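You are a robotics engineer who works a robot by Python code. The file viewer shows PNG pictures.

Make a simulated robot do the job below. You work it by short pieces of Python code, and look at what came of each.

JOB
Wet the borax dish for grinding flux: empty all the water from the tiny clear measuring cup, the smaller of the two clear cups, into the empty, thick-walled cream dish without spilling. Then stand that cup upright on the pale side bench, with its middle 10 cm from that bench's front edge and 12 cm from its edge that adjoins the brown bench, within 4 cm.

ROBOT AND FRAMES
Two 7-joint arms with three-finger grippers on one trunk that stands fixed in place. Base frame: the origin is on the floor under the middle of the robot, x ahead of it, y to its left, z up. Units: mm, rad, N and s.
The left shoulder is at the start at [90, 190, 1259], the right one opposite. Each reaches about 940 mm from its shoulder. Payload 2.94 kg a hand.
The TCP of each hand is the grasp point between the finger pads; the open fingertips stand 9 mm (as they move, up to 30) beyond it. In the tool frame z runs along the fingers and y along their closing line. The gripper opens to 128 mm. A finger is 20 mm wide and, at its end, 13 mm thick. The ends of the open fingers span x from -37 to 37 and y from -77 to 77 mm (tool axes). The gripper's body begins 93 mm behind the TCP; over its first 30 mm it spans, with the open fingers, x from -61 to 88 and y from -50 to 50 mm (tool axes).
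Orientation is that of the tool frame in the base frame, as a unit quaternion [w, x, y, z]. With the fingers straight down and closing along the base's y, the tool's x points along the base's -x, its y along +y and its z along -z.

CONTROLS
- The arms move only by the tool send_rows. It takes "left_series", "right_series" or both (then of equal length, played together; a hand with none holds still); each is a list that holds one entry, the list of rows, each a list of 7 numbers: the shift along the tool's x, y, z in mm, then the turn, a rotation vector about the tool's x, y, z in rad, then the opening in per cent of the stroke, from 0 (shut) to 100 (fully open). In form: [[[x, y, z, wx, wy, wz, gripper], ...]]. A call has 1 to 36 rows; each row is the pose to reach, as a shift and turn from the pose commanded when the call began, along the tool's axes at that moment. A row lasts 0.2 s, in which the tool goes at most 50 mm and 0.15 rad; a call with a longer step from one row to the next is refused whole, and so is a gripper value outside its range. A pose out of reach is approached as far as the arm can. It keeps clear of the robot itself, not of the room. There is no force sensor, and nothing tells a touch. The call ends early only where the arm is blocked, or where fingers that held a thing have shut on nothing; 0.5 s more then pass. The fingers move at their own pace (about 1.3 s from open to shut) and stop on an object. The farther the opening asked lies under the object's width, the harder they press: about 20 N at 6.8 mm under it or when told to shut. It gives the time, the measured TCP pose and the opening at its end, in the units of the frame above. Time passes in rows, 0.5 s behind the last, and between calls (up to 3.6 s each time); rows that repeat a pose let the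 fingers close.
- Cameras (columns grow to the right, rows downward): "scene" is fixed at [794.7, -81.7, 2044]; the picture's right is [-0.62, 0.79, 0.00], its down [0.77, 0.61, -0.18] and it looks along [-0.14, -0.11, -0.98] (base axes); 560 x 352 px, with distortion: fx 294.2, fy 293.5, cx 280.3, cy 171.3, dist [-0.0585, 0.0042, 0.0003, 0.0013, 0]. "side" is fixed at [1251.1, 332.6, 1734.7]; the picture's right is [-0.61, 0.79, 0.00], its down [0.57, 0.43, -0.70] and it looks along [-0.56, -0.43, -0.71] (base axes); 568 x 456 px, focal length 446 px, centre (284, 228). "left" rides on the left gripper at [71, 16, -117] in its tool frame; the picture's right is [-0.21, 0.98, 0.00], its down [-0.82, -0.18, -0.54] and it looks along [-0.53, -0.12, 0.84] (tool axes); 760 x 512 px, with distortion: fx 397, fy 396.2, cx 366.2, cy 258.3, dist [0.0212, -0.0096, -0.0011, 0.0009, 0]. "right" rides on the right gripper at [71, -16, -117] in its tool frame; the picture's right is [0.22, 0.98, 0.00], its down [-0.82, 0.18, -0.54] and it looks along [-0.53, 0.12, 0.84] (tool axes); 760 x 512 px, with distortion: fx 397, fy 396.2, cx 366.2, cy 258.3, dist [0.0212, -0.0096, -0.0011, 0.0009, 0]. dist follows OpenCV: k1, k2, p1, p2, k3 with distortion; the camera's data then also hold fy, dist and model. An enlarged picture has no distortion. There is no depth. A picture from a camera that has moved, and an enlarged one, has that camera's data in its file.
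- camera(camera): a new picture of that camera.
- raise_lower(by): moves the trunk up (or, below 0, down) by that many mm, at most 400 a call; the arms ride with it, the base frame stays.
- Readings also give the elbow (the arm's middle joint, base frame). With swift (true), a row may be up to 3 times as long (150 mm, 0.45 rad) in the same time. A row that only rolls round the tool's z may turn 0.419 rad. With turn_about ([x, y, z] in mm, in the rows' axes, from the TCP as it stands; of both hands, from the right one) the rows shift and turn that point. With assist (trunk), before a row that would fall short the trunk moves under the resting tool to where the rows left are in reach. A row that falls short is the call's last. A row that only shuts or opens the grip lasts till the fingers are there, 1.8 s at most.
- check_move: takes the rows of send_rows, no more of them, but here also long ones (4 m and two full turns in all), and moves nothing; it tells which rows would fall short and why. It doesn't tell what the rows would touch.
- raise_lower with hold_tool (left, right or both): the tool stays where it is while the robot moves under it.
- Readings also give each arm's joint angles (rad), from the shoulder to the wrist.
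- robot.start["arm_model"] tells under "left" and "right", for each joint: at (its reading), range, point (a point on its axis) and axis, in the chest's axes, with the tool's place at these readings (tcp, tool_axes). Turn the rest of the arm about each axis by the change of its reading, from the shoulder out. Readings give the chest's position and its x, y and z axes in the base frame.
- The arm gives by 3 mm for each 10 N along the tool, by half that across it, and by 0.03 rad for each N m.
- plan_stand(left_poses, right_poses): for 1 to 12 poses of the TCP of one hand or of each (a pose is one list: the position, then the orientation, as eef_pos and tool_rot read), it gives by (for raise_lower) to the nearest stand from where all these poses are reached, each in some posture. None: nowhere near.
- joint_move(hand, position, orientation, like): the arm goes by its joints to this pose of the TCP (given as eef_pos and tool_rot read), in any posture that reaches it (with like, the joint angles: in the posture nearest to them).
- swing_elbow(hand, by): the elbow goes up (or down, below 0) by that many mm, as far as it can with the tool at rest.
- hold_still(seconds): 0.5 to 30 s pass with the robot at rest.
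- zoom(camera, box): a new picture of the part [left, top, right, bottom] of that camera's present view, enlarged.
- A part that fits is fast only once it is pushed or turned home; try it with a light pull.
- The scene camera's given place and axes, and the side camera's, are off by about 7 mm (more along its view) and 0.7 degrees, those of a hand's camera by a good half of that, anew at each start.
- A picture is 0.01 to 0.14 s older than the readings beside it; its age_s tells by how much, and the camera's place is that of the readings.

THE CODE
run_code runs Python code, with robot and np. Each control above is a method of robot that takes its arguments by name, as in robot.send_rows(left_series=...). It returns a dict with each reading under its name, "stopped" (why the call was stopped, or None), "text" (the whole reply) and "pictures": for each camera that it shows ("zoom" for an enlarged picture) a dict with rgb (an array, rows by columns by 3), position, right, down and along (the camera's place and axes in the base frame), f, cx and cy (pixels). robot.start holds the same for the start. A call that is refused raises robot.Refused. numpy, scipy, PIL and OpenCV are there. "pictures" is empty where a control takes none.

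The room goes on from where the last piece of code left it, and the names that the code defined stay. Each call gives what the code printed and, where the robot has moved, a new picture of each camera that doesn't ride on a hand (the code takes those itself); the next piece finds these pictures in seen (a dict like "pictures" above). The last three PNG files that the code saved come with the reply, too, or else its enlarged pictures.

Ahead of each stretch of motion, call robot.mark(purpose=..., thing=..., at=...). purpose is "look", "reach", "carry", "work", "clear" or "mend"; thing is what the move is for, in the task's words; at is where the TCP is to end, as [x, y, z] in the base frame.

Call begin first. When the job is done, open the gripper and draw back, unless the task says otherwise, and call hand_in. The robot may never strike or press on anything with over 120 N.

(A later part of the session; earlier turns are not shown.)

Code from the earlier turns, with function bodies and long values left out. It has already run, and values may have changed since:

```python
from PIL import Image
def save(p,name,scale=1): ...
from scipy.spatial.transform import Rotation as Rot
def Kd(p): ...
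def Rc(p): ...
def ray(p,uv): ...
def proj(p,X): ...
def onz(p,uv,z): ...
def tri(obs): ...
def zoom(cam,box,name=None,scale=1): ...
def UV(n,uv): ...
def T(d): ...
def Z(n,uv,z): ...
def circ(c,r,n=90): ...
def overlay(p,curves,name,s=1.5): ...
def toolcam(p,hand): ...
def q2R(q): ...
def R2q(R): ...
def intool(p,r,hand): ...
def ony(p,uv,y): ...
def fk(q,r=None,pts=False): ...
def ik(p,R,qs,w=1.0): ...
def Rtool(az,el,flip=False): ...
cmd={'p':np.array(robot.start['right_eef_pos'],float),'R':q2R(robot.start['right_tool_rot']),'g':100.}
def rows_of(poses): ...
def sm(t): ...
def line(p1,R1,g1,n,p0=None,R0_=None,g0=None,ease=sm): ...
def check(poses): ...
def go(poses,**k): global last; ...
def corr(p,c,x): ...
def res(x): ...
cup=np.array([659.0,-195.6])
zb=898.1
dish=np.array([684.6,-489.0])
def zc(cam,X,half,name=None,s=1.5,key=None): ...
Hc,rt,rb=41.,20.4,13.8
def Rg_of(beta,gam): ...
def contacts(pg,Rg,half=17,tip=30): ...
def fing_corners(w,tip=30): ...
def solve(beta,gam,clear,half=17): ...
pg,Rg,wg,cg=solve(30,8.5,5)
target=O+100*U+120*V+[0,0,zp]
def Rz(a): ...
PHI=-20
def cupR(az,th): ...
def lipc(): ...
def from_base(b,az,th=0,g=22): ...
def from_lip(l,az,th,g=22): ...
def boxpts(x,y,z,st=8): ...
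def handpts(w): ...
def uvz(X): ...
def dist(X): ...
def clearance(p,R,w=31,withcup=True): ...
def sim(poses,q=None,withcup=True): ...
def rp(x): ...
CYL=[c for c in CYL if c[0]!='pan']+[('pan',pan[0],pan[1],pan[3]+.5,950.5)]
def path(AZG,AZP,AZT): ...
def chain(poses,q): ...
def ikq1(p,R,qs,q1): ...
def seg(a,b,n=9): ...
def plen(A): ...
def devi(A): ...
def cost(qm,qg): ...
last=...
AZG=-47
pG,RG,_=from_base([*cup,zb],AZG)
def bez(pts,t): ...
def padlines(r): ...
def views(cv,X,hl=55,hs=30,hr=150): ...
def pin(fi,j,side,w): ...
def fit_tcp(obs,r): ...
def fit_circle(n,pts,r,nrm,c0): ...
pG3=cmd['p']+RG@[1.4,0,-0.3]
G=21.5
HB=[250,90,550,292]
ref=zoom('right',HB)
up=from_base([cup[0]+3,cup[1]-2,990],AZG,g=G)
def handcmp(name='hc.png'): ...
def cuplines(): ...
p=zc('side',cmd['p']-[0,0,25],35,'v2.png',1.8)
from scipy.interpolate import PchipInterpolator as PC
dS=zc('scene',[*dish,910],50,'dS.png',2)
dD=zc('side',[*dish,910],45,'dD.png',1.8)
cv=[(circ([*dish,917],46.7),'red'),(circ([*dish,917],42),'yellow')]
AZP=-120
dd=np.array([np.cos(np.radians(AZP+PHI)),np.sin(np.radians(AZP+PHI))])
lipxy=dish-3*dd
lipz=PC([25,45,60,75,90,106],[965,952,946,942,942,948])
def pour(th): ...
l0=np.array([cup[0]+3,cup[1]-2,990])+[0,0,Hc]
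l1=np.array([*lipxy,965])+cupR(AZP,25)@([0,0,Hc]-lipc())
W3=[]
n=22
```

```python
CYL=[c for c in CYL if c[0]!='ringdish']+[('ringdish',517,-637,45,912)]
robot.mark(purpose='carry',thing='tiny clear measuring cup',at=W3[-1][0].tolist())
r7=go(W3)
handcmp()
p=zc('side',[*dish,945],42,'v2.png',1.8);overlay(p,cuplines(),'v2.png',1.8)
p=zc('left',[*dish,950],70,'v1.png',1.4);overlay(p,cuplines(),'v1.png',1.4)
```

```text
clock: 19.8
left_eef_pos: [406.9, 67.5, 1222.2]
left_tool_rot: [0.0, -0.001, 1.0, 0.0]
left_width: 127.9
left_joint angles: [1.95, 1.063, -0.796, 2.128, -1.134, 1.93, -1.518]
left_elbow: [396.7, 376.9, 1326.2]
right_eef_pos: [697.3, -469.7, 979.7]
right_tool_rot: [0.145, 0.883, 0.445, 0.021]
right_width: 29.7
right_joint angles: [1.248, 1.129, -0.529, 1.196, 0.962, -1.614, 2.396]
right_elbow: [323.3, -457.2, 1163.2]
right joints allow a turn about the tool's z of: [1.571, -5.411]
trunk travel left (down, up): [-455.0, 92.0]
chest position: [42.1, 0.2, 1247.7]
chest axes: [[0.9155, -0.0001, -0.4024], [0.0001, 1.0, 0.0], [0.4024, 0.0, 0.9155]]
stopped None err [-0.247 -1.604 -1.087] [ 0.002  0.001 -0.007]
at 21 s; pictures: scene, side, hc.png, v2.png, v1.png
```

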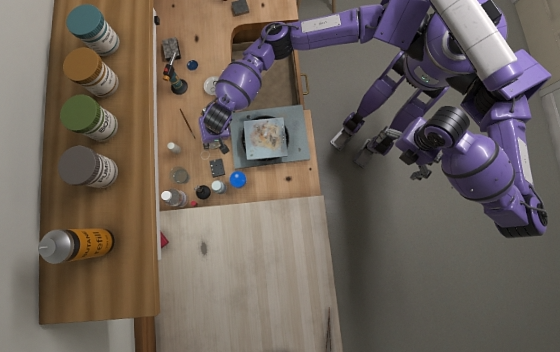

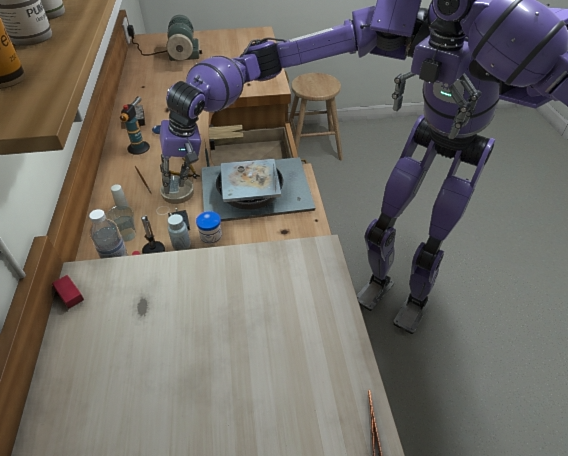

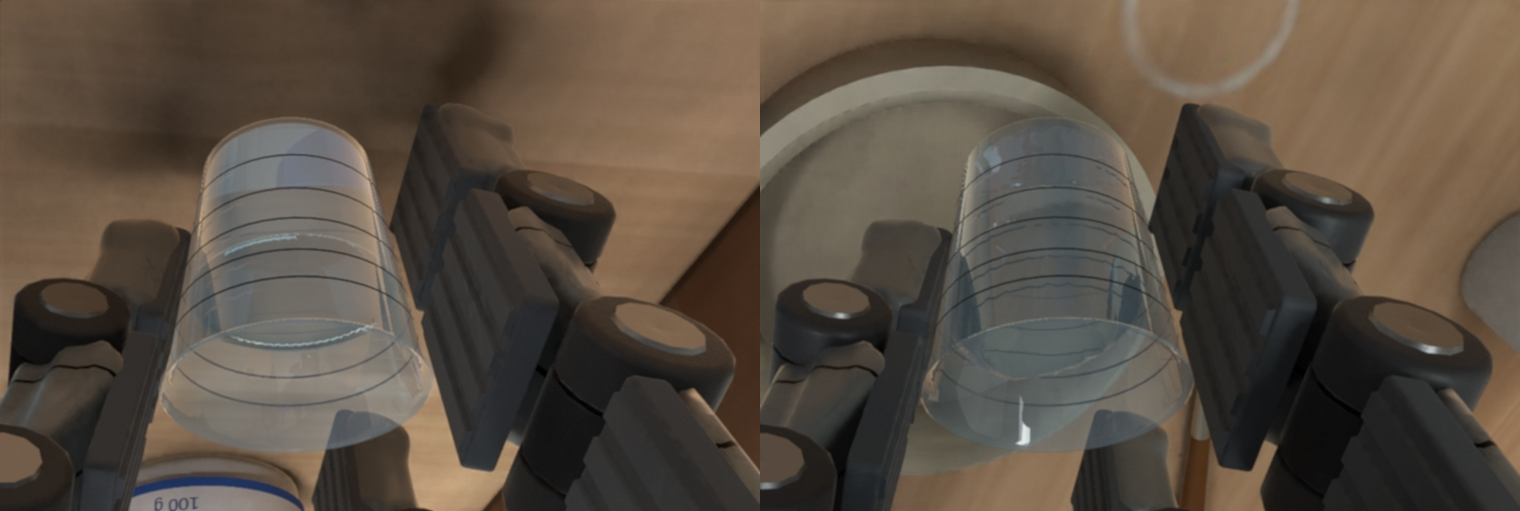

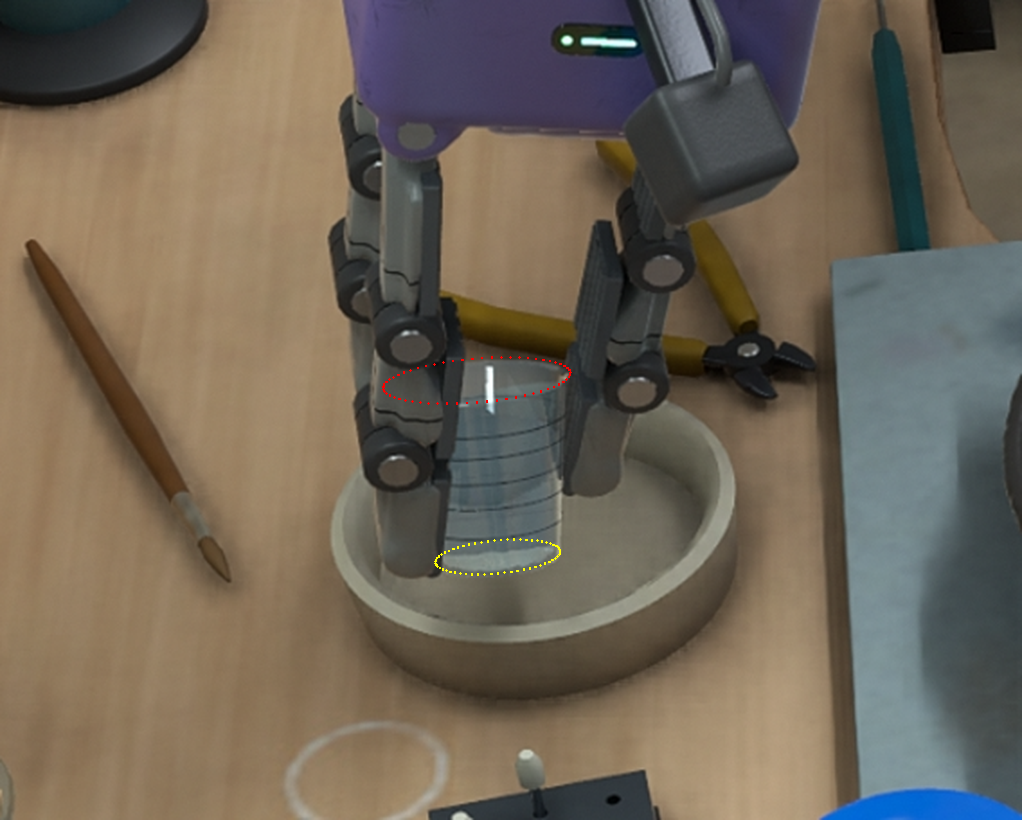

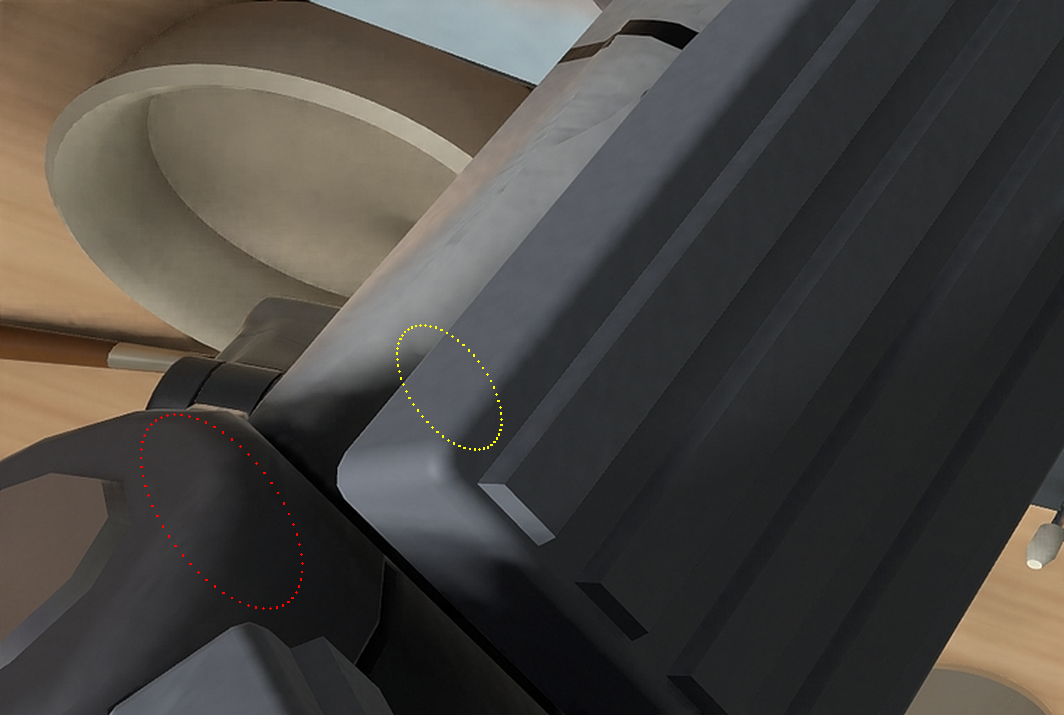

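```python
lipz=PC([25,45,60,75,90,104],[965,952,946,942,943,953]);lipo=PC([25,45,60,80,104],[-3,1,4,4,0])
def pour(th): return from_lip([*(dish+float(lipo(th))*dd),float(lipz(th))],AZP,th,G)
ths=PC([0,1,5,25,32,34],[25,27,41,83,102,104])(np.arange(1,35));print(ths.round(1))
W4=[pour(t) for t in ths]
q=np.array(last['right_joint angles'])
for i,(p,R,g) in enumerate(W4):
    q,e=ik(p,R,q)
    if i%4==1:
        J=fk(q,pts=True)[2];fa_=np.array([J[3]+(J[5]-J[3])*t for t in np.linspace(0,1,12)])
        print(round(ths[i]),q.round(2),J[3].round(),J[5].round(),sorted((round(float(d)),n) for n,d in dist(fa_).items())[:3],clearance(p,R)[:2])
check(W4)
```

```text
[ 27.   30.   33.8  37.7  41.   43.7  46.2  48.7  50.9  53.1  55.2  57.2  59.1  61.   62.9  64.7  66.6  68.4  70.3  72.2  74.2  76.3  78.4  80.6
  83.   85.7  88.7  91.9  95.   97.8 100.3 102.  103.2 104. ]
30 [ 1.18  1.16 -0.47  1.25  1.   -1.55  2.42] [ 309. -470. 1159.] [ 640. -426. 1206.] [(219, 'shelf'), (224, 'board'), (240, 'pan')] [(11.9, 'cup', 'dish'), (24.0, 'th', 'dish')]
44 [ 0.97  1.22 -0.3   1.37  1.12 -1.34  2.44] [ 261. -498. 1145.] [ 594. -465. 1192.] [(221, 'board'), (234, 'shelf'), (240, 'pan')] [(10.5, 'cup', 'dish'), (17.3, 'th', 'dish')]
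53 [ 0.82  1.24 -0.17  1.42  1.2  -1.18  2.43] [ 228. -512. 1133.] [ 563. -491. 1175.] [(216, 'board'), (235, 'bench'), (237, 'pan')] [(12.0, 'cup', 'dish'), (14.8, 'th', 'dish')]
61 [ 0.7   1.22 -0.06  1.45  1.26 -1.06  2.39] [ 203. -518. 1119.] [ 538. -511. 1158.] [(209, 'board'), (221, 'bench'), (223, 'torch')] [(13.9, 'th', 'dish'), (14.3, 'cup', 'dish')]
68 [ 0.6   1.19  0.03  1.46  1.33 -0.96  2.33] [ 183. -518. 1102.] [ 518. -528. 1138.] [(203, 'board'), (204, 'bench'), (208, 'torch')] [(13.2, 'th', 'dish'), (13.3, 'f-', 'dish')]
76 [ 0.52  1.13  0.12  1.46  1.42 -0.87  2.23] [ 165. -514. 1081.] [ 499. -544. 1115.] [(183, 'bench'), (197, 'torch'), (200, 'board')] [(11.6, 'f-', 'dish'), (14.4, 'th', 'dish')]
86 [ 0.47  1.03  0.22  1.44  1.54 -0.8   2.07] [ 149. -502. 1051.] [ 480. -561. 1085.] [(153, 'bench'), (177, 'ringdish'), (184, 'pliers')] [(11.6, 'f-', 'dish'), (17.9, 'th', 'dish')]
98 [ 0.46  0.89  0.35  1.39  1.71 -0.78  1.84] [ 141. -474. 1010.] [ 462. -576. 1044.] [(112, 'bench'), (137, 'ringdish'), (155, 'pliers')] [(16.2, 'f-', 'dish'), (25.5, 'box', 'pliers')]
104 [ 0.47  0.82  0.42  1.36  1.8  -0.8   1.73] [ 143. -458.  992.] [ 456. -580. 1025.] [(95, 'bench'), (119, 'ringdish'), (144, 'pliers')] [(17.3, 'box', 'pliers'), (22.3, 'f-', 'dish')]
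every row is in reach
at 21 s; pictures: scene, side
```

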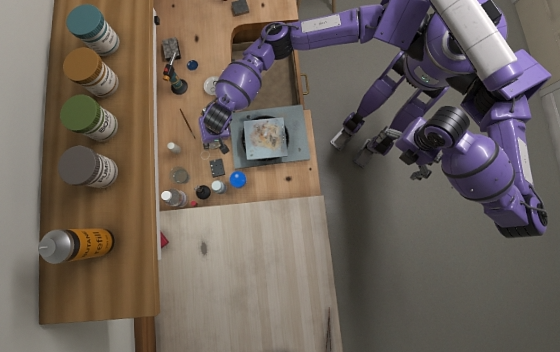

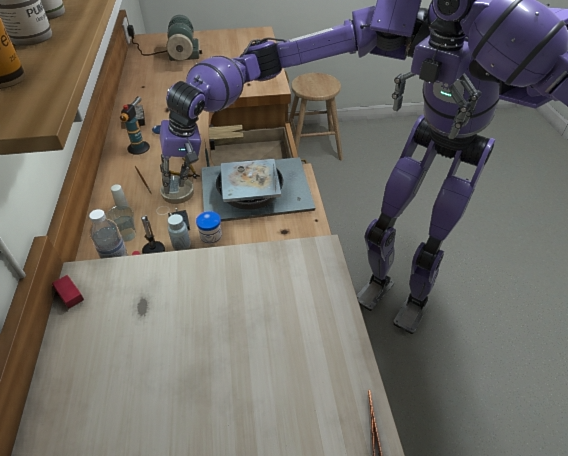

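```python
robot.mark(purpose='work',thing='water from the tiny clear measuring cup into the cream dish',at=W4[-1][0].tolist())
r8=go(W4)
handcmp()
p=zc('side',[*dish,935],45,'v2.png',1.8)
p=zc('scene',[*dish,935],45,'v1.png',2)
```

```text
clock: 27.9
left_eef_pos: [407.0, 67.5, 1222.2]
left_tool_rot: [0.0, -0.001, 1.0, 0.0]
left_width: 127.9
left_joint angles: [1.95, 1.063, -0.796, 2.128, -1.134, 1.93, -1.518]
left_elbow: [396.7, 376.9, 1326.2]
right_eef_pos: [668.4, -493.5, 974.9]
right_tool_rot: [-0.027, 0.73, 0.265, 0.63]
right_width: 29.7
right_joint angles: [0.459, 0.831, 0.403, 1.36, 1.82, -0.78, 1.717]
right_elbow: [140.4, -463.0, 997.4]
right joints allow a turn about the tool's z of: [1.745, -4.712]
trunk travel left (down, up): [-455.0, 92.0]
chest position: [42.2, 0.1, 1247.8]
chest axes: [[0.9155, 0.0, -0.4023], [0.0, 1.0, 0.0], [0.4023, 0.0, 0.9155]]
stopped None err [-2.36  -2.927 -1.093] [-0.001 -0.002 -0.004]
at 28 s; pictures: scene, side, hc.png, v2.png, v1.png
```

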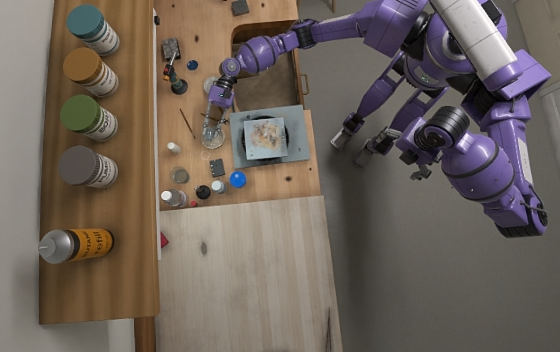

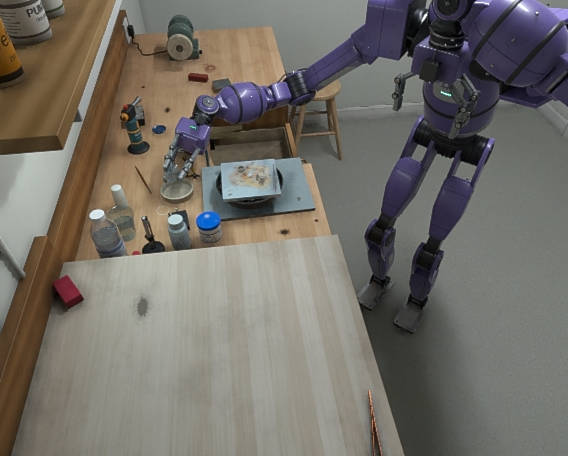

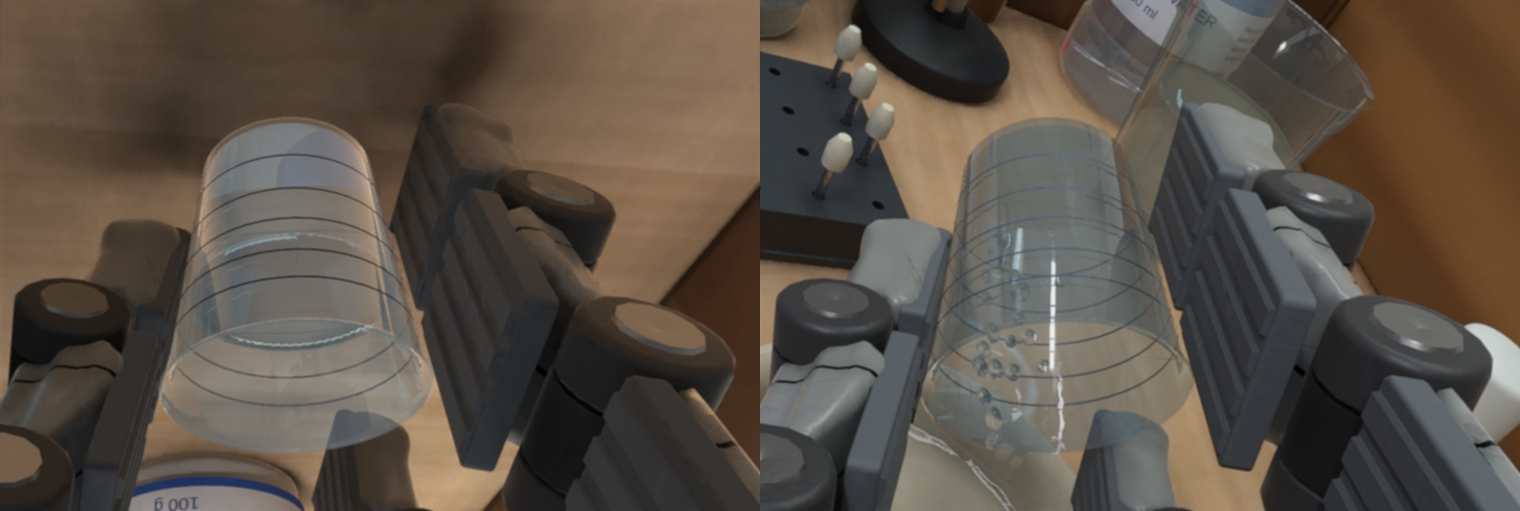

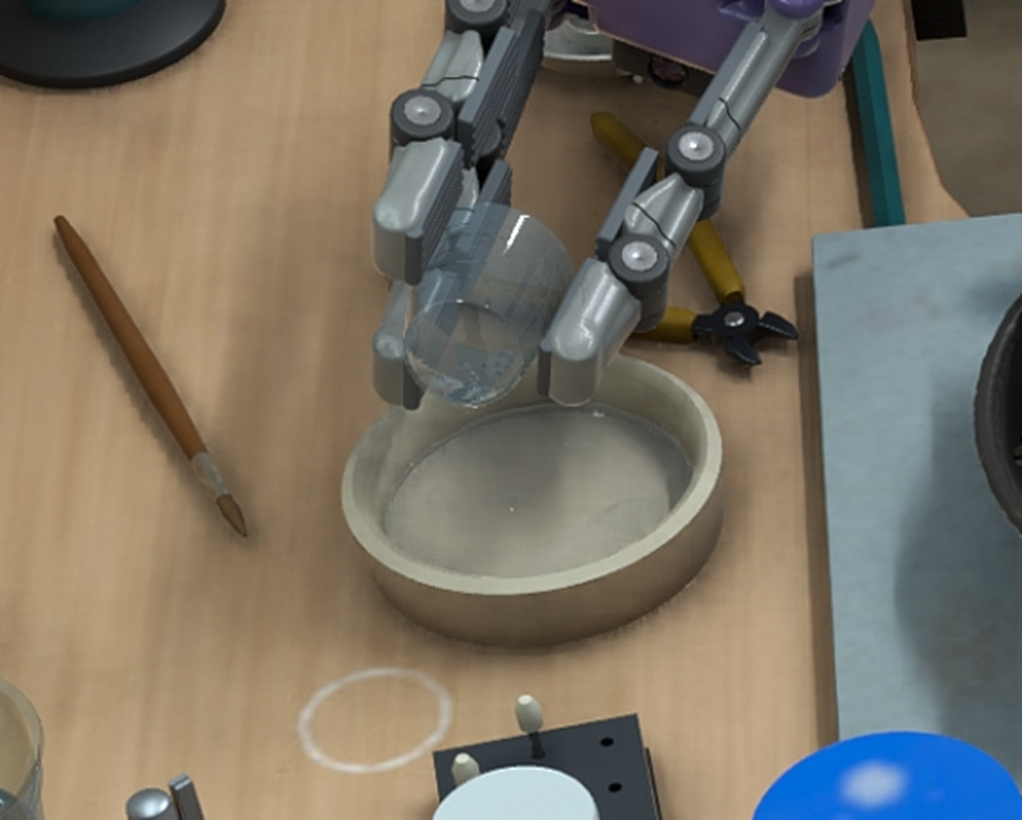

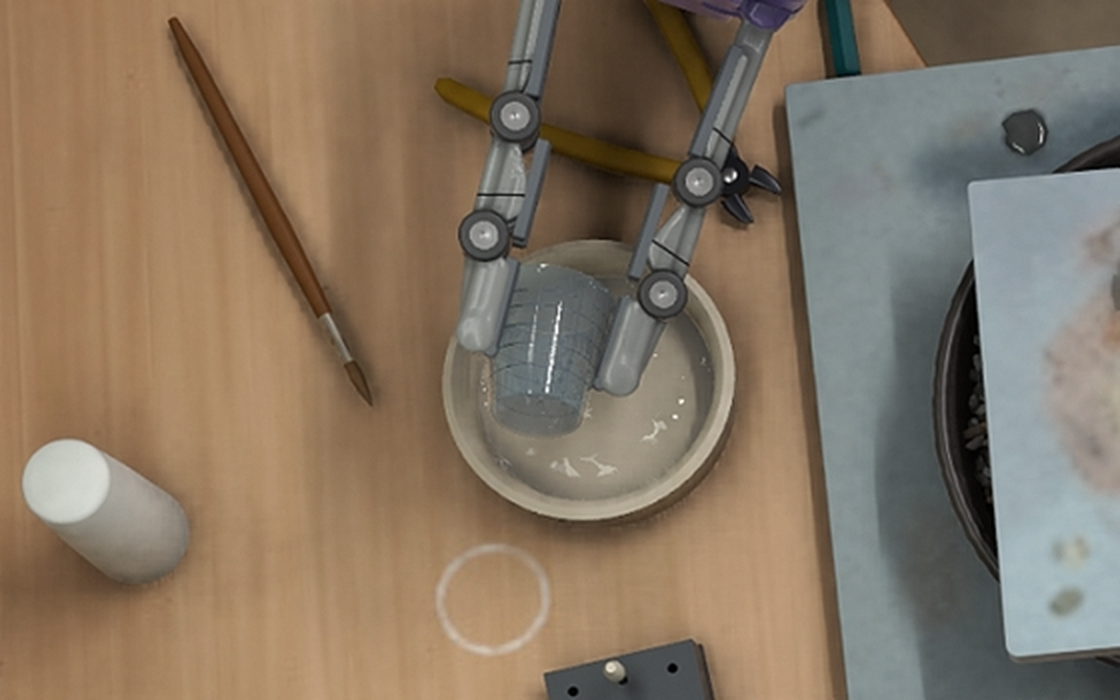

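```python
r=robot.hold_still(seconds=2)
zoom('right',[320,130,470,290],'hc.png',1.6)
p=zc('side',[*dish,945],28,'v2.png',1.8)
```

```text
at 30 s; pictures: scene, side, hc.png, v2.png
```

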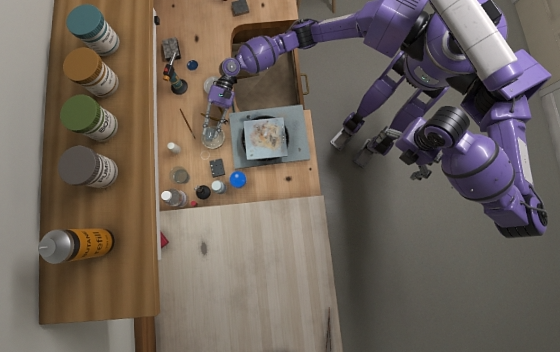

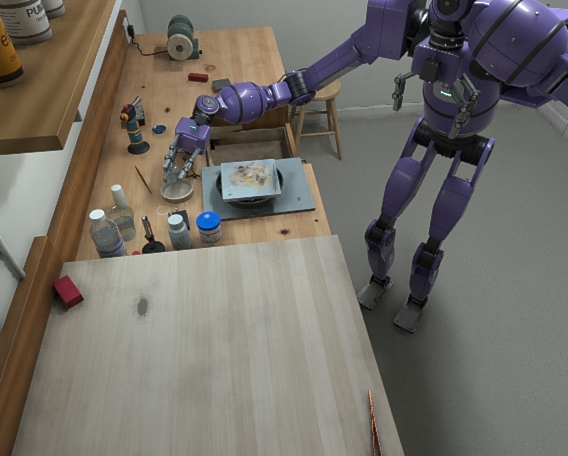

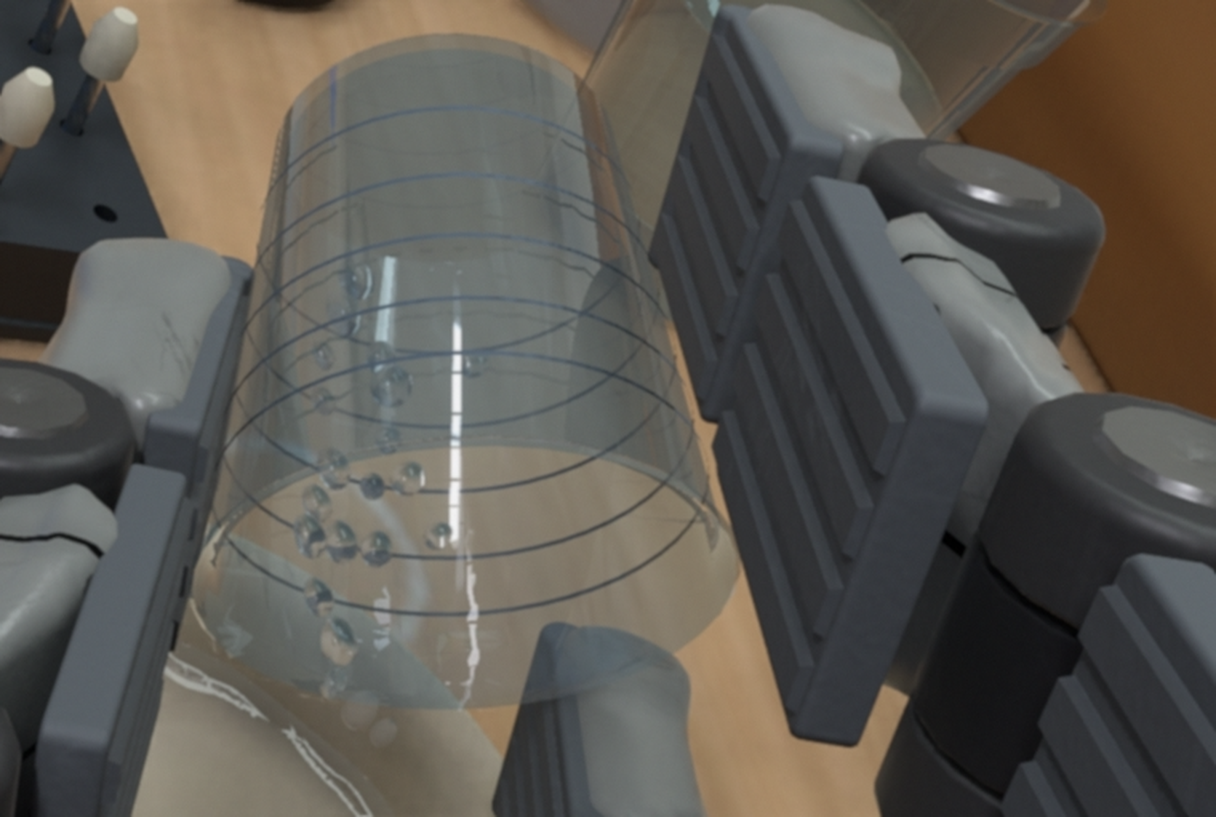

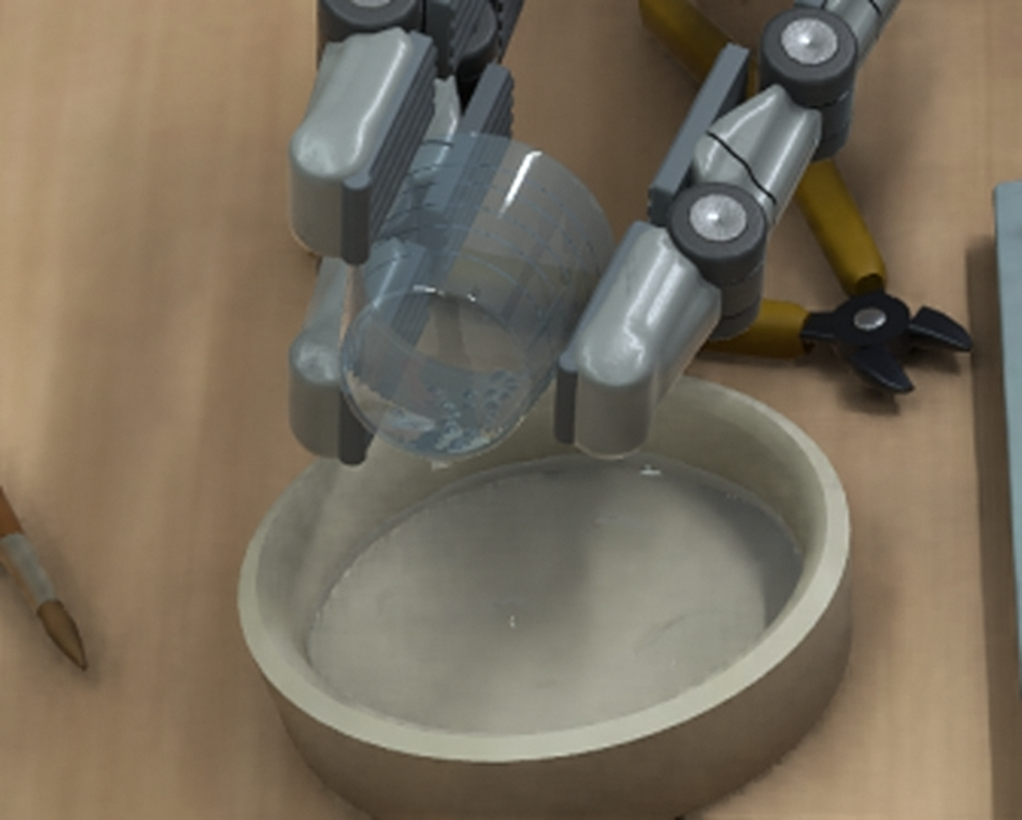

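```python
e1=[Z('aD',(0,768),957),Z('aS',(370,769),957),Z('aL',(770,815),957)];e2=[Z('aD',(1135,822),957),Z('L0',(908,615),957),Z('D0',(403,455),957)]
print(uvz(np.array(e1)),uvz(np.array(e2)))
AZT=-15
def rimc(pose):
    Rcu=pose[1]@Rg.T;return pose[0]+Rcu@([0,0,Hc]-pg)
c0=rimc(W4[-1]);print(c0)
kn=[0,1,6,12,16,21,26,31,35,36]
C=PC(kn,np.array([c0,c0+[0,0,.5],[684,-490,982],[688,-480,1012],[694,-435,1038],[710,-300,1050],[735,-120,1048],[751,-12,1032],[*target[:2],1007.5],[*target[:2],1006]]))
TH=PC([0,1,3,11,16,20,36],[104,102,92,36,9,0,0]);AZ=PC([0,9,14,22,31,34,36],[AZP,AZP,-112,-68,-19,AZT,AZT])
W5=[from_base(C(i)-cupR(float(AZ(i)),float(TH(i)))@[0,0,Hc],float(AZ(i)),float(TH(i)),G) for i in range(1,37)]
pp=[(cmd['p'],cmd['R'],G)]+W5
print([round(float(np.linalg.norm(b[0]-a[0]))) for a,b in zip(pp,pp[1:])]);print([round(float(Rot.from_matrix(b[1]@a[1].T).magnitude()),2) for a,b in zip(pp,pp[1:])])
sim(W5[1::2]);check(W5)
```

```text
[[352.621  -1.073 957.   ]
 [371.988  -0.099 957.   ]
 [312.605   0.123 957.   ]] [[ -1.204  71.131 957.   ]
 [ -0.165 478.524 957.   ]
 [  0.862 500.013 957.   ]]
[ 680.819 -492.172  972.794]
[1, 2, 2, 3, 3, 3, 4, 5, 6, 6, 7, 7, 9, 13, 15, 16, 19, 25, 29, 30, 31, 34, 38, 39, 36, 30, 27, 27, 24, 19, 11, 8, 9, 7, 4, 2]
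[0.03, 0.07, 0.1, 0.11, 0.12, 0.13, 0.13, 0.13, 0.13, 0.12, 0.11, 0.11, 0.11, 0.11, 0.1, 0.1, 0.11, 0.12, 0.12, 0.11, 0.11, 0.1, 0.1, 0.11, 0.11, 0.11, 0.11, 0.1, 0.09, 0.07, 0.05, 0.03, 0.03, 0.01, 0.0, 0.0]
[ 671. -490.  978.] [ 0.45  0.91  0.34  1.4   1.73 -0.77  1.86] 0.0 [ 140. -480. 1017.] [(23.1, 'f-', 'dish'), (32.7, 'box', 'pliers'), (33.5, 'th', 'dish')]
[ 673. -489.  983.] [ 0.47  1.05  0.24  1.46  1.54 -0.81  2.1 ] 0.0 [ 148. -506. 1057.] [(26.2, 'f-', 'dish'), (32.5, 'th', 'dish'), (39.7, 'cup', 'dish')]
[ 676. -487.  988.] [ 0.56  1.18  0.1   1.48  1.37 -0.95  2.3 ] 0.0 [ 173. -521. 1101.] [(32.5, 'f-', 'dish'), (33.7, 'th', 'dish'), (38.8, 'cup', 'dish')]
[ 679. -484.  997.] [ 0.75  1.26 -0.07  1.46  1.24 -1.17  2.42] 0.0 [ 214. -519. 1135.] [(38.3, 'cup', 'dish'), (39.6, 'th', 'dish'), (44.0, 'f-', 'dish')]
[ 681. -479. 1008.] [ 0.98  1.25 -0.25  1.4   1.13 -1.43  2.43] 0.0 [ 260. -502. 1157.] [(43.7, 'cup', 'dish'), (51.0, 'th', 'dish'), (57.3, 'cup', 'burs')]
[ 684. -474. 1019.] [ 1.18  1.21 -0.4   1.32  1.04 -1.62  2.35] 0.0 [ 300. -480. 1172.] [(52.5, 'cup', 'dish'), (61.6, 'cup', 'burs'), (64.6, 'th', 'dish')]
[ 687. -457. 1033.] [ 1.33  1.15 -0.55  1.26  0.94 -1.78  2.27] 0.0 [ 336. -454. 1185.] [(65.6, 'cup', 'burs'), (65.6, 'cup', 'dish'), (70.1, 'f+', 'burs')]
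[ 690. -428. 1044.] [ 1.42  1.09 -0.65  1.27  0.87 -1.87  2.18] 0.0 [ 357. -433. 1192.] [(68.2, 'cup', 'burs'), (74.9, 'f+', 'burs'), (78.0, 'cup', 'dish')]
[ 694. -384. 1051.] [ 1.46  1.06 -0.73  1.36  0.83 -1.91  2.08] 0.0 [ 369. -420. 1193.] [(65.8, 'th', 'board'), (66.0, 'f+', 'jar'), (66.1, 'cup', 'board')]
[ 699. -325. 1055.] [ 1.49  1.02 -0.78  1.47  0.81 -1.91  2.  ] 0.0 [ 380. -405. 1192.] [(44.6, 'cup', 'board'), (47.4, 'cup', 'jar'), (50.4, 'f+', 'jar')]
[ 707. -261. 1056.] [ 1.52  0.96 -0.81  1.54  0.81 -1.87  1.92] 0.0 [ 392. -387. 1189.] [(46.0, 'cup', 'jar'), (59.7, 'f+', 'jar'), (63.0, 'th', 'board')]
[ 717. -185. 1055.] [ 1.57  0.87 -0.86  1.55  0.8  -1.83  1.83] 0.0 [ 410. -354. 1186.] [(54.8, 'cup', 'pale'), (57.5, 'f+', 'pale'), (77.0, 'cup', 'jar')]
[ 726. -119. 1054.] [ 1.61  0.79 -0.89  1.55  0.81 -1.75  1.7 ] 0.0 [ 422. -326. 1186.] [(50.0, 'cup', 'pale'), (55.0, 'f+', 'pale'), (62.3, 'th', 'pale')]
[ 734.  -66. 1050.] [ 1.63  0.73 -0.91  1.52  0.82 -1.65  1.55] 0.0 [ 430. -305. 1184.] [(45.9, 'cup', 'pale'), (50.9, 'f+', 'pale'), (57.8, 'th', 'pale')]
[ 741.  -25. 1042.] [ 1.65  0.68 -0.94  1.48  0.83 -1.57  1.44] 0.0 [ 435. -285. 1182.] [(38.3, 'cup', 'pale'), (43.3, 'f+', 'pale'), (50.1, 'th', 'pale')]
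[ 743.  -10. 1032.] [ 1.64  0.66 -0.95  1.46  0.83 -1.52  1.37] 0.0 [ 436. -280. 1177.] [(28.2, 'cup', 'pale'), (33.2, 'f+', 'pale'), (40.0, 'th', 'pale')]
[ 744.   -3. 1017.] [ 1.62  0.65 -0.96  1.45  0.83 -1.48  1.35] 0.0 [ 435. -278. 1170.] [(13.7, 'cup', 'pale'), (18.7, 'f+', 'pale'), (25.6, 'th', 'pale')]
[ 744.   -2. 1012.] [ 1.62  0.65 -0.96  1.44  0.82 -1.47  1.35] 0.0 [ 434. -277. 1167.] [(8.0, 'cup', 'pale'), (13.0, 'f+', 'pale'), (19.9, 'th', 'pale')]
every row is in reach
at 30 s; pictures: scene, side
```

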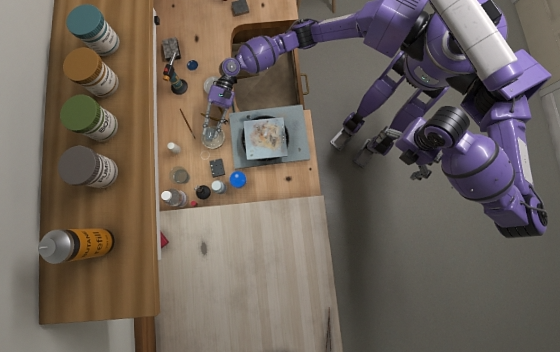

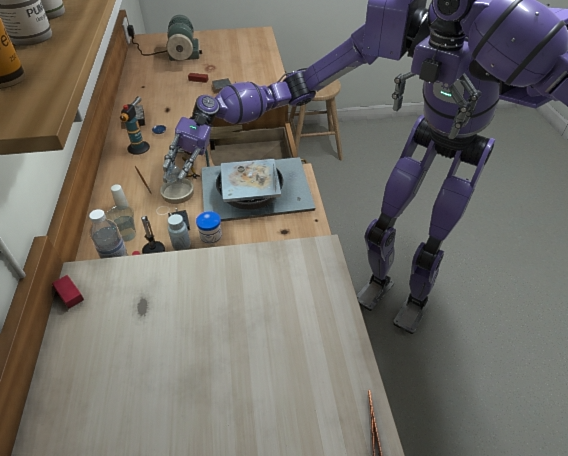

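```python
pT,RT,_=from_base(target,AZT)
robot.mark(purpose='carry',thing='tiny clear measuring cup',at=pT.tolist())
r9=go(W5)
handcmp()
p=zc('side',target+[0,0,35],40,'v2.png',1.8);overlay(p,cuplines(),'v2.png',1.8)
p=zc('left',target+[0,0,35],70,'v1.png',1.4);overlay(p,cuplines(),'v1.png',1.4)
```

```text
clock: 37.3
left_eef_pos: [406.9, 67.5, 1222.3]
left_tool_rot: [0.0, -0.001, 1.0, 0.0]
left_width: 127.9
left_joint angles: [1.951, 1.063, -0.796, 2.126, -1.134, 1.93, -1.518]
left_elbow: [394.3, 375.8, 1330.7]
right_eef_pos: [745.4, -2.4, 1011.0]
right_tool_rot: [0.264, 0.146, 0.953, 0.036]
right_width: 29.7
right_joint angles: [1.553, 0.597, -0.838, 1.436, 0.733, -1.534, 1.279]
right_elbow: [427.7, -270.4, 1140.2]
right joints allow a turn about the tool's z of: [2.618, -0.524]
trunk travel left (down, up): [-455.0, 92.0]
chest position: [42.3, 0.2, 1247.3]
chest axes: [[0.9151, 0.0, -0.4032], [0.0, 1.0, 0.0], [0.4032, 0.0, 0.9151]]
stopped None err [ 0.914 -0.249 -0.706] [-0.001  0.003 -0.003]
at 37 s; pictures: scene, side, hc.png, v2.png, v1.png
```

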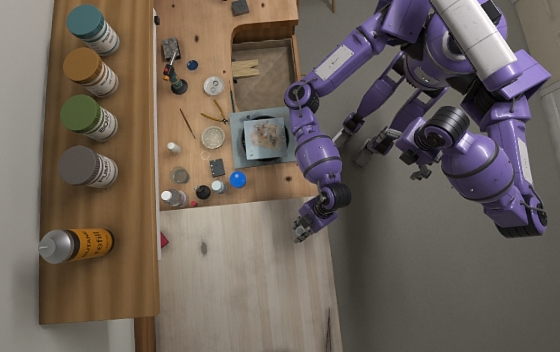

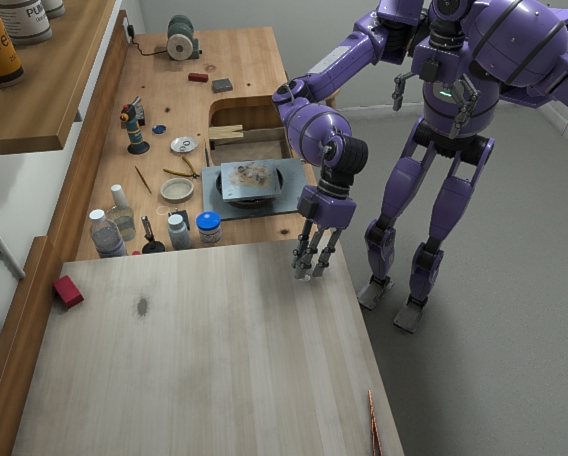

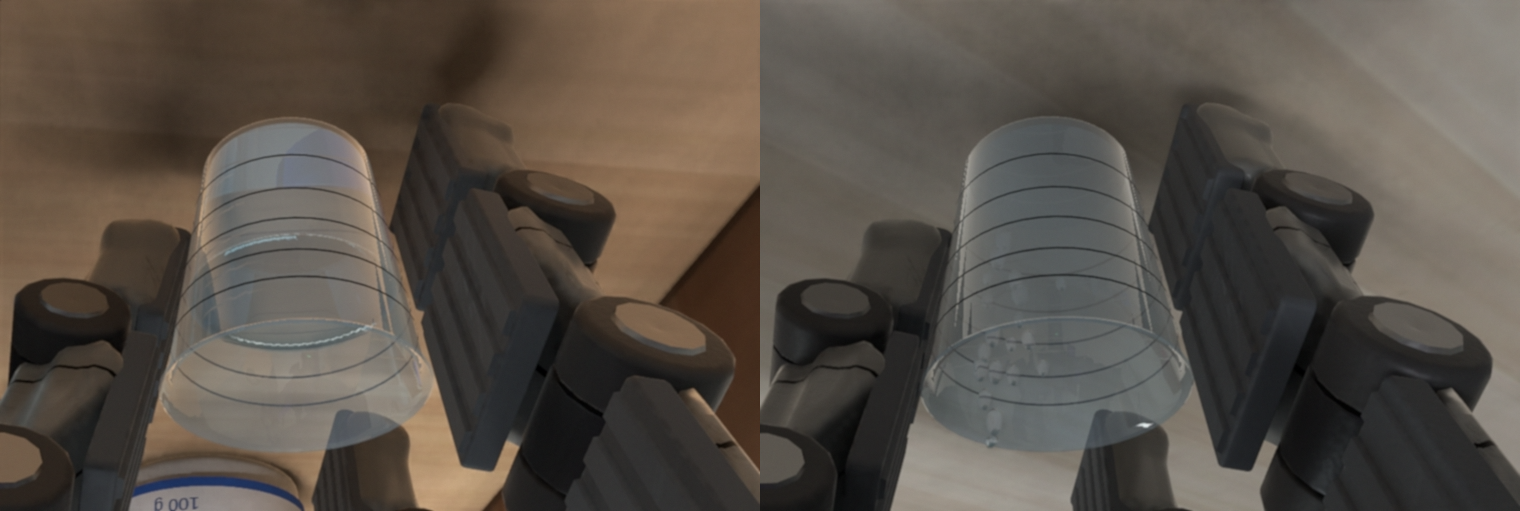

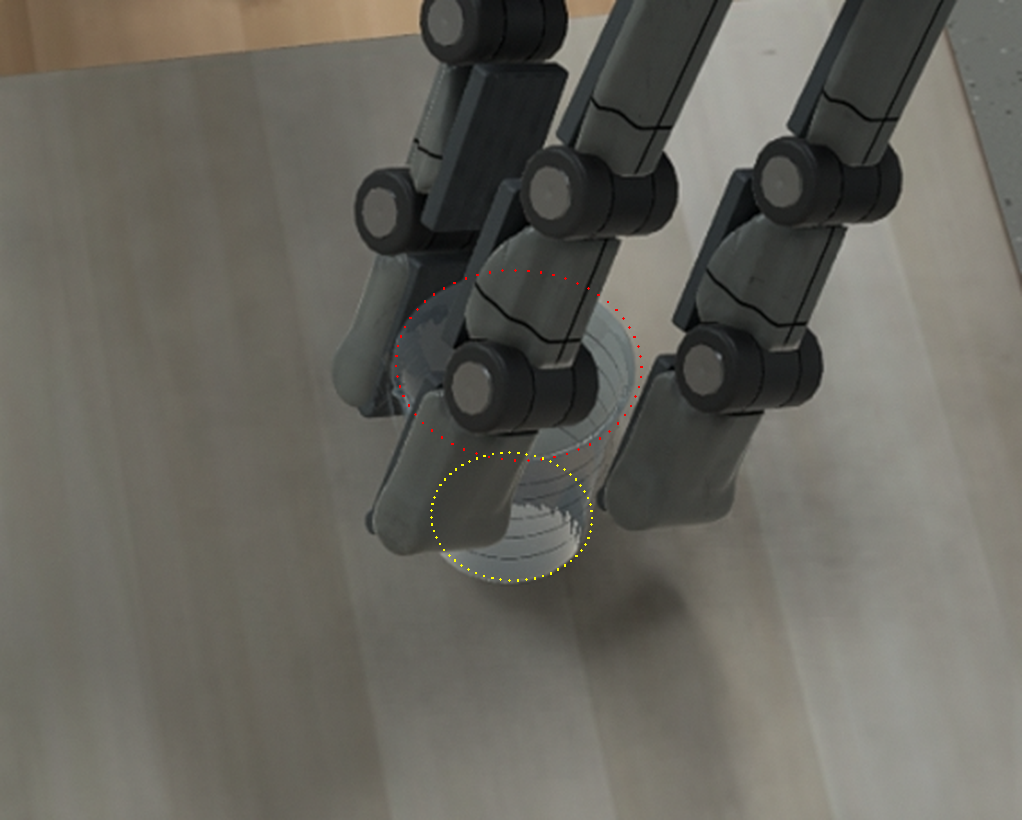

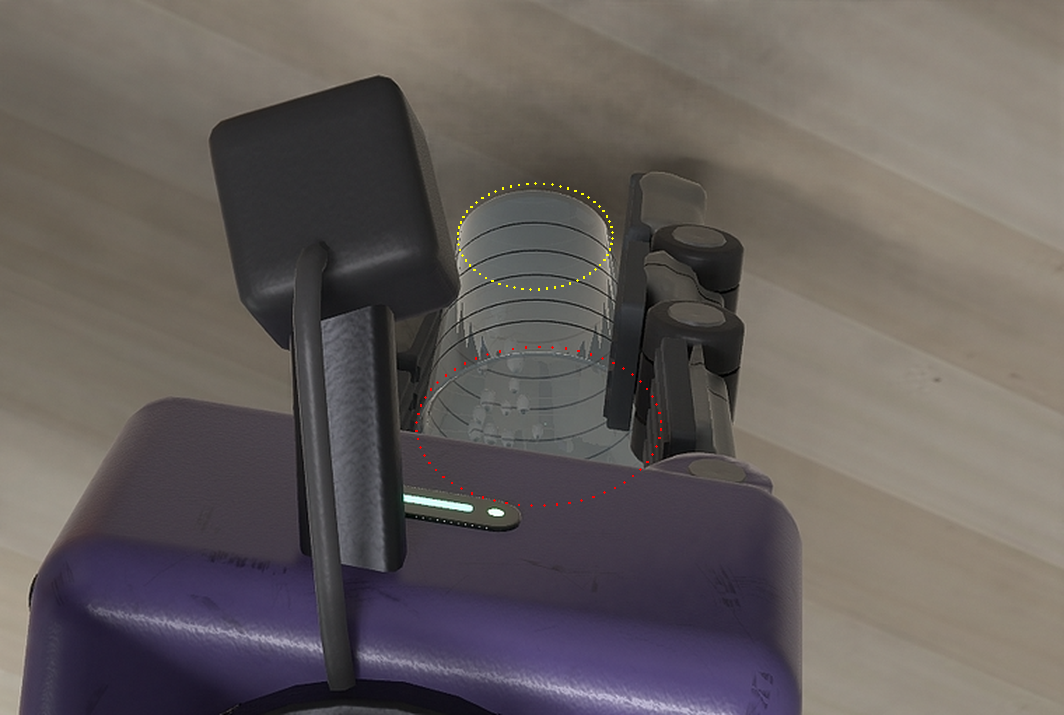

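```python
pD=pT-[0,0,0.7]
robot.mark(purpose='carry',thing='tiny clear measuring cup',at=pD.tolist())
r10=go(line(pD,RT,G,4))
robot.mark(purpose='clear',thing='tiny clear measuring cup',at=pD.tolist())
r11=go([(pD,RT,25),(pD,RT,33),(pD,RT,44)])
handcmp()
p=zc('side',target+[0,0,35],40,'v2.png',1.8);overlay(p,[(circ(target+[0,0,Hc],rt,60),'red'),(circ(target,rb,60),'yellow')],'v2.png',1.8)
```

```text
clock: 38.2
left_eef_pos: [406.8, 67.5, 1222.4]
left_tool_rot: [0.0, -0.001, 1.0, 0.0]
left_width: 127.9
left_joint angles: [1.95, 1.063, -0.796, 2.126, -1.134, 1.93, -1.518]
left_elbow: [394.3, 375.8, 1330.7]
right_eef_pos: [743.4, -4.3, 1004.7]
right_tool_rot: [0.266, 0.146, 0.952, 0.038]
right_width: 29.7
right_joint angles: [1.543, 0.595, -0.841, 1.438, 0.723, -1.525, 1.283]
right_elbow: [426.7, -266.8, 1136.0]
right joints allow a turn about the tool's z of: [2.618, -0.524]
trunk travel left (down, up): [-455.0, 92.0]
chest position: [42.1, 0.2, 1247.4]
chest axes: [[0.9152, 0.0, -0.403], [0.0, 1.0, 0.0], [0.403, 0.0, 0.9152]]
stopped None err [-1.086 -2.149  1.694] [ 0.002 -0.002 -0.002]
clock: 39.4
left_eef_pos: [407.1, 67.6, 1222.2]
left_tool_rot: [0.0, -0.001, 1.0, 0.0]
left_width: 127.9
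left_joint angles: [1.951, 1.063, -0.796, 2.126, -1.134, 1.93, -1.518]
left_elbow: [394.3, 375.8, 1330.7]
right_eef_pos: [744.3, -4.4, 1003.1]
right_tool_rot: [0.264, 0.145, 0.953, 0.034]
right_width: 56.2
right_joint angles: [1.545, 0.592, -0.845, 1.431, 0.723, -1.525, 1.281]
right_elbow: [427.4, -270.3, 1138.3]
right joints allow a turn about the tool's z of: [2.618, -0.524]
trunk travel left (down, up): [-455.0, 92.0]
chest position: [42.5, 0.3, 1247.2]
chest axes: [[0.915, 0.0, -0.4034], [0.0, 1.0, 0.0], [0.4034, 0.0, 0.915]]
stopped None err [-0.186 -2.249  0.094] [-0.006  0.004 -0.002]
at 39 s; pictures: scene, side, hc.png, v2.png
```

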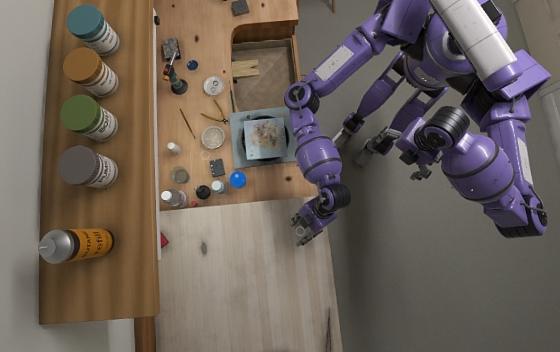

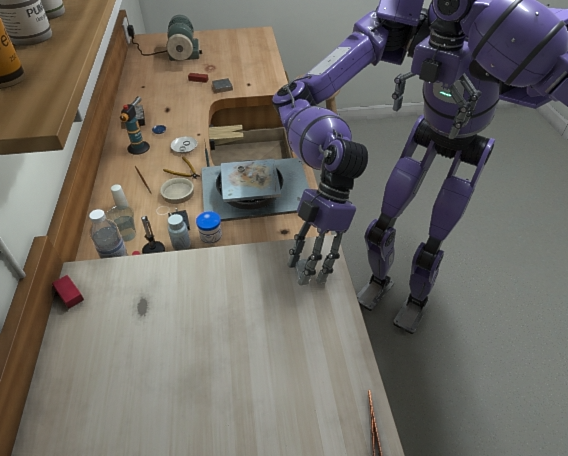

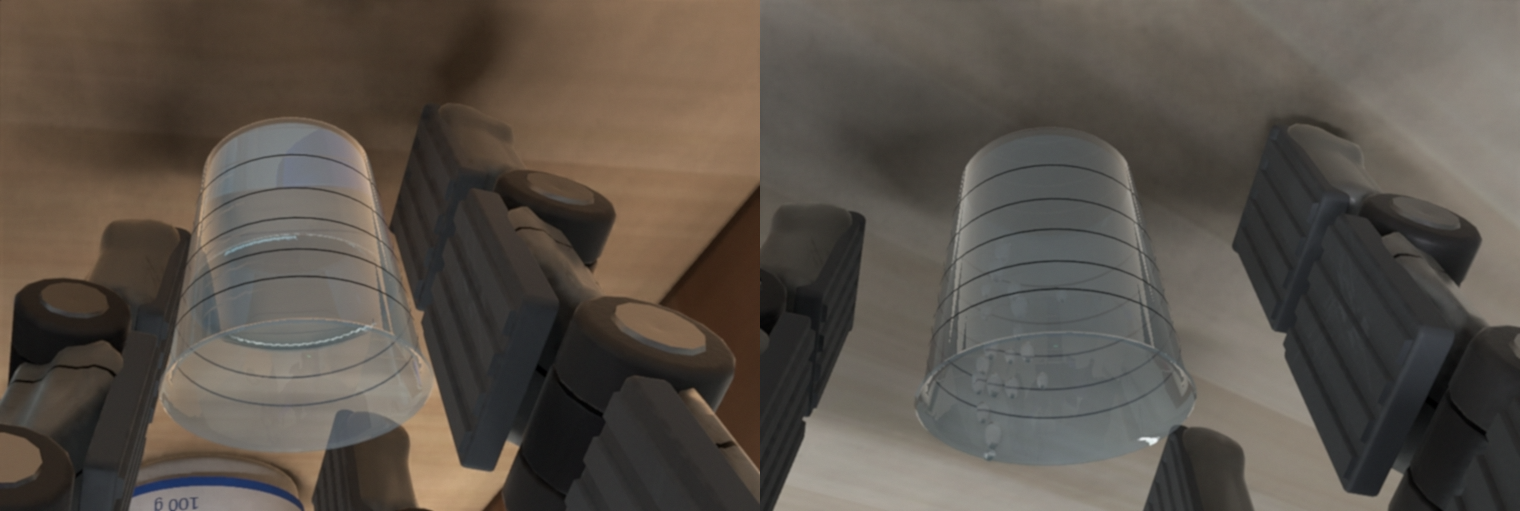

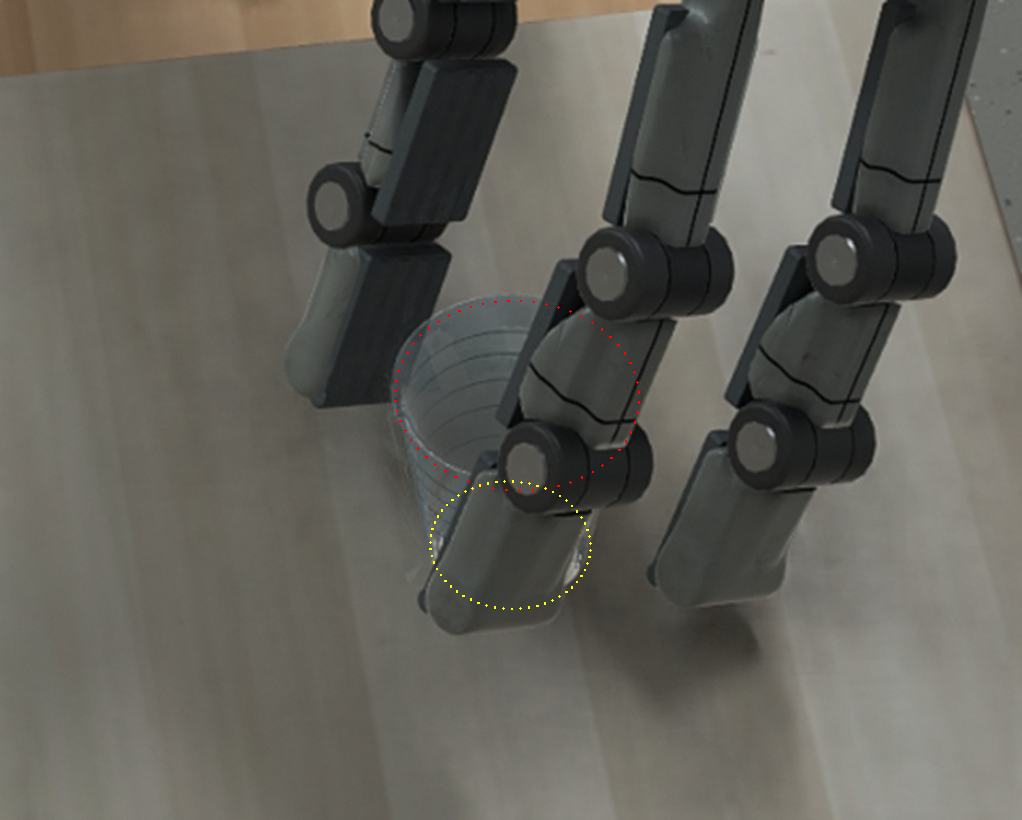

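```python
end=np.array([672,-50,1150.]);n=10
W6=[(bez([pD,pD-RT[:,2]*110,end],sm(i/n)),RT,min(100,44+7*i)) for i in range(1,n+1)]
t=robot.check_move(right_series=[rows_of(W6)])['text'];print(t)
if 'every row' in t:
    robot.mark(purpose='clear',thing='tiny clear measuring cup',at=end.tolist())
    r12=go(W6)
    zc('side',target+[0,0,20],55,'e1.png',1.6)
    zc('scene',target+[0,0,20],65,'e2.png',1.8)
    e3=zoom('scene',[175,105,335,205],'e3.png',2.2)
```

```text
every row is in reach
clock: 41.9
left_eef_pos: [407.0, 67.6, 1222.1]
left_tool_rot: [0.0, -0.001, 1.0, 0.0]
left_width: 127.9
left_joint angles: [1.946, 1.061, -0.798, 2.128, -1.136, 1.929, -1.52]
left_elbow: [395.1, 378.5, 1327.5]
right_eef_pos: [671.6, -51.3, 1148.8]
right_tool_rot: [0.266, 0.147, 0.952, 0.038]
right_width: 127.5
right_joint angles: [1.656, 0.81, -0.731, 1.768, 0.965, -1.801, 1.377]
right_elbow: [425.2, -329.1, 1212.3]
right joints allow a turn about the tool's z of: [1.745, -4.538]
trunk travel left (down, up): [-455.0, 92.0]
chest position: [41.8, 0.1, 1249.0]
chest axes: [[0.916, -0.0001, -0.4012], [0.0, 1.0, -0.0001], [0.4012, 0.0, 0.916]]
stopped None err [-0.4 -1.3 -1.2] [ 0.002 -0.002 -0.004]
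at 42 s; pictures: scene, side, e1.png, e2.png, e3.png
```

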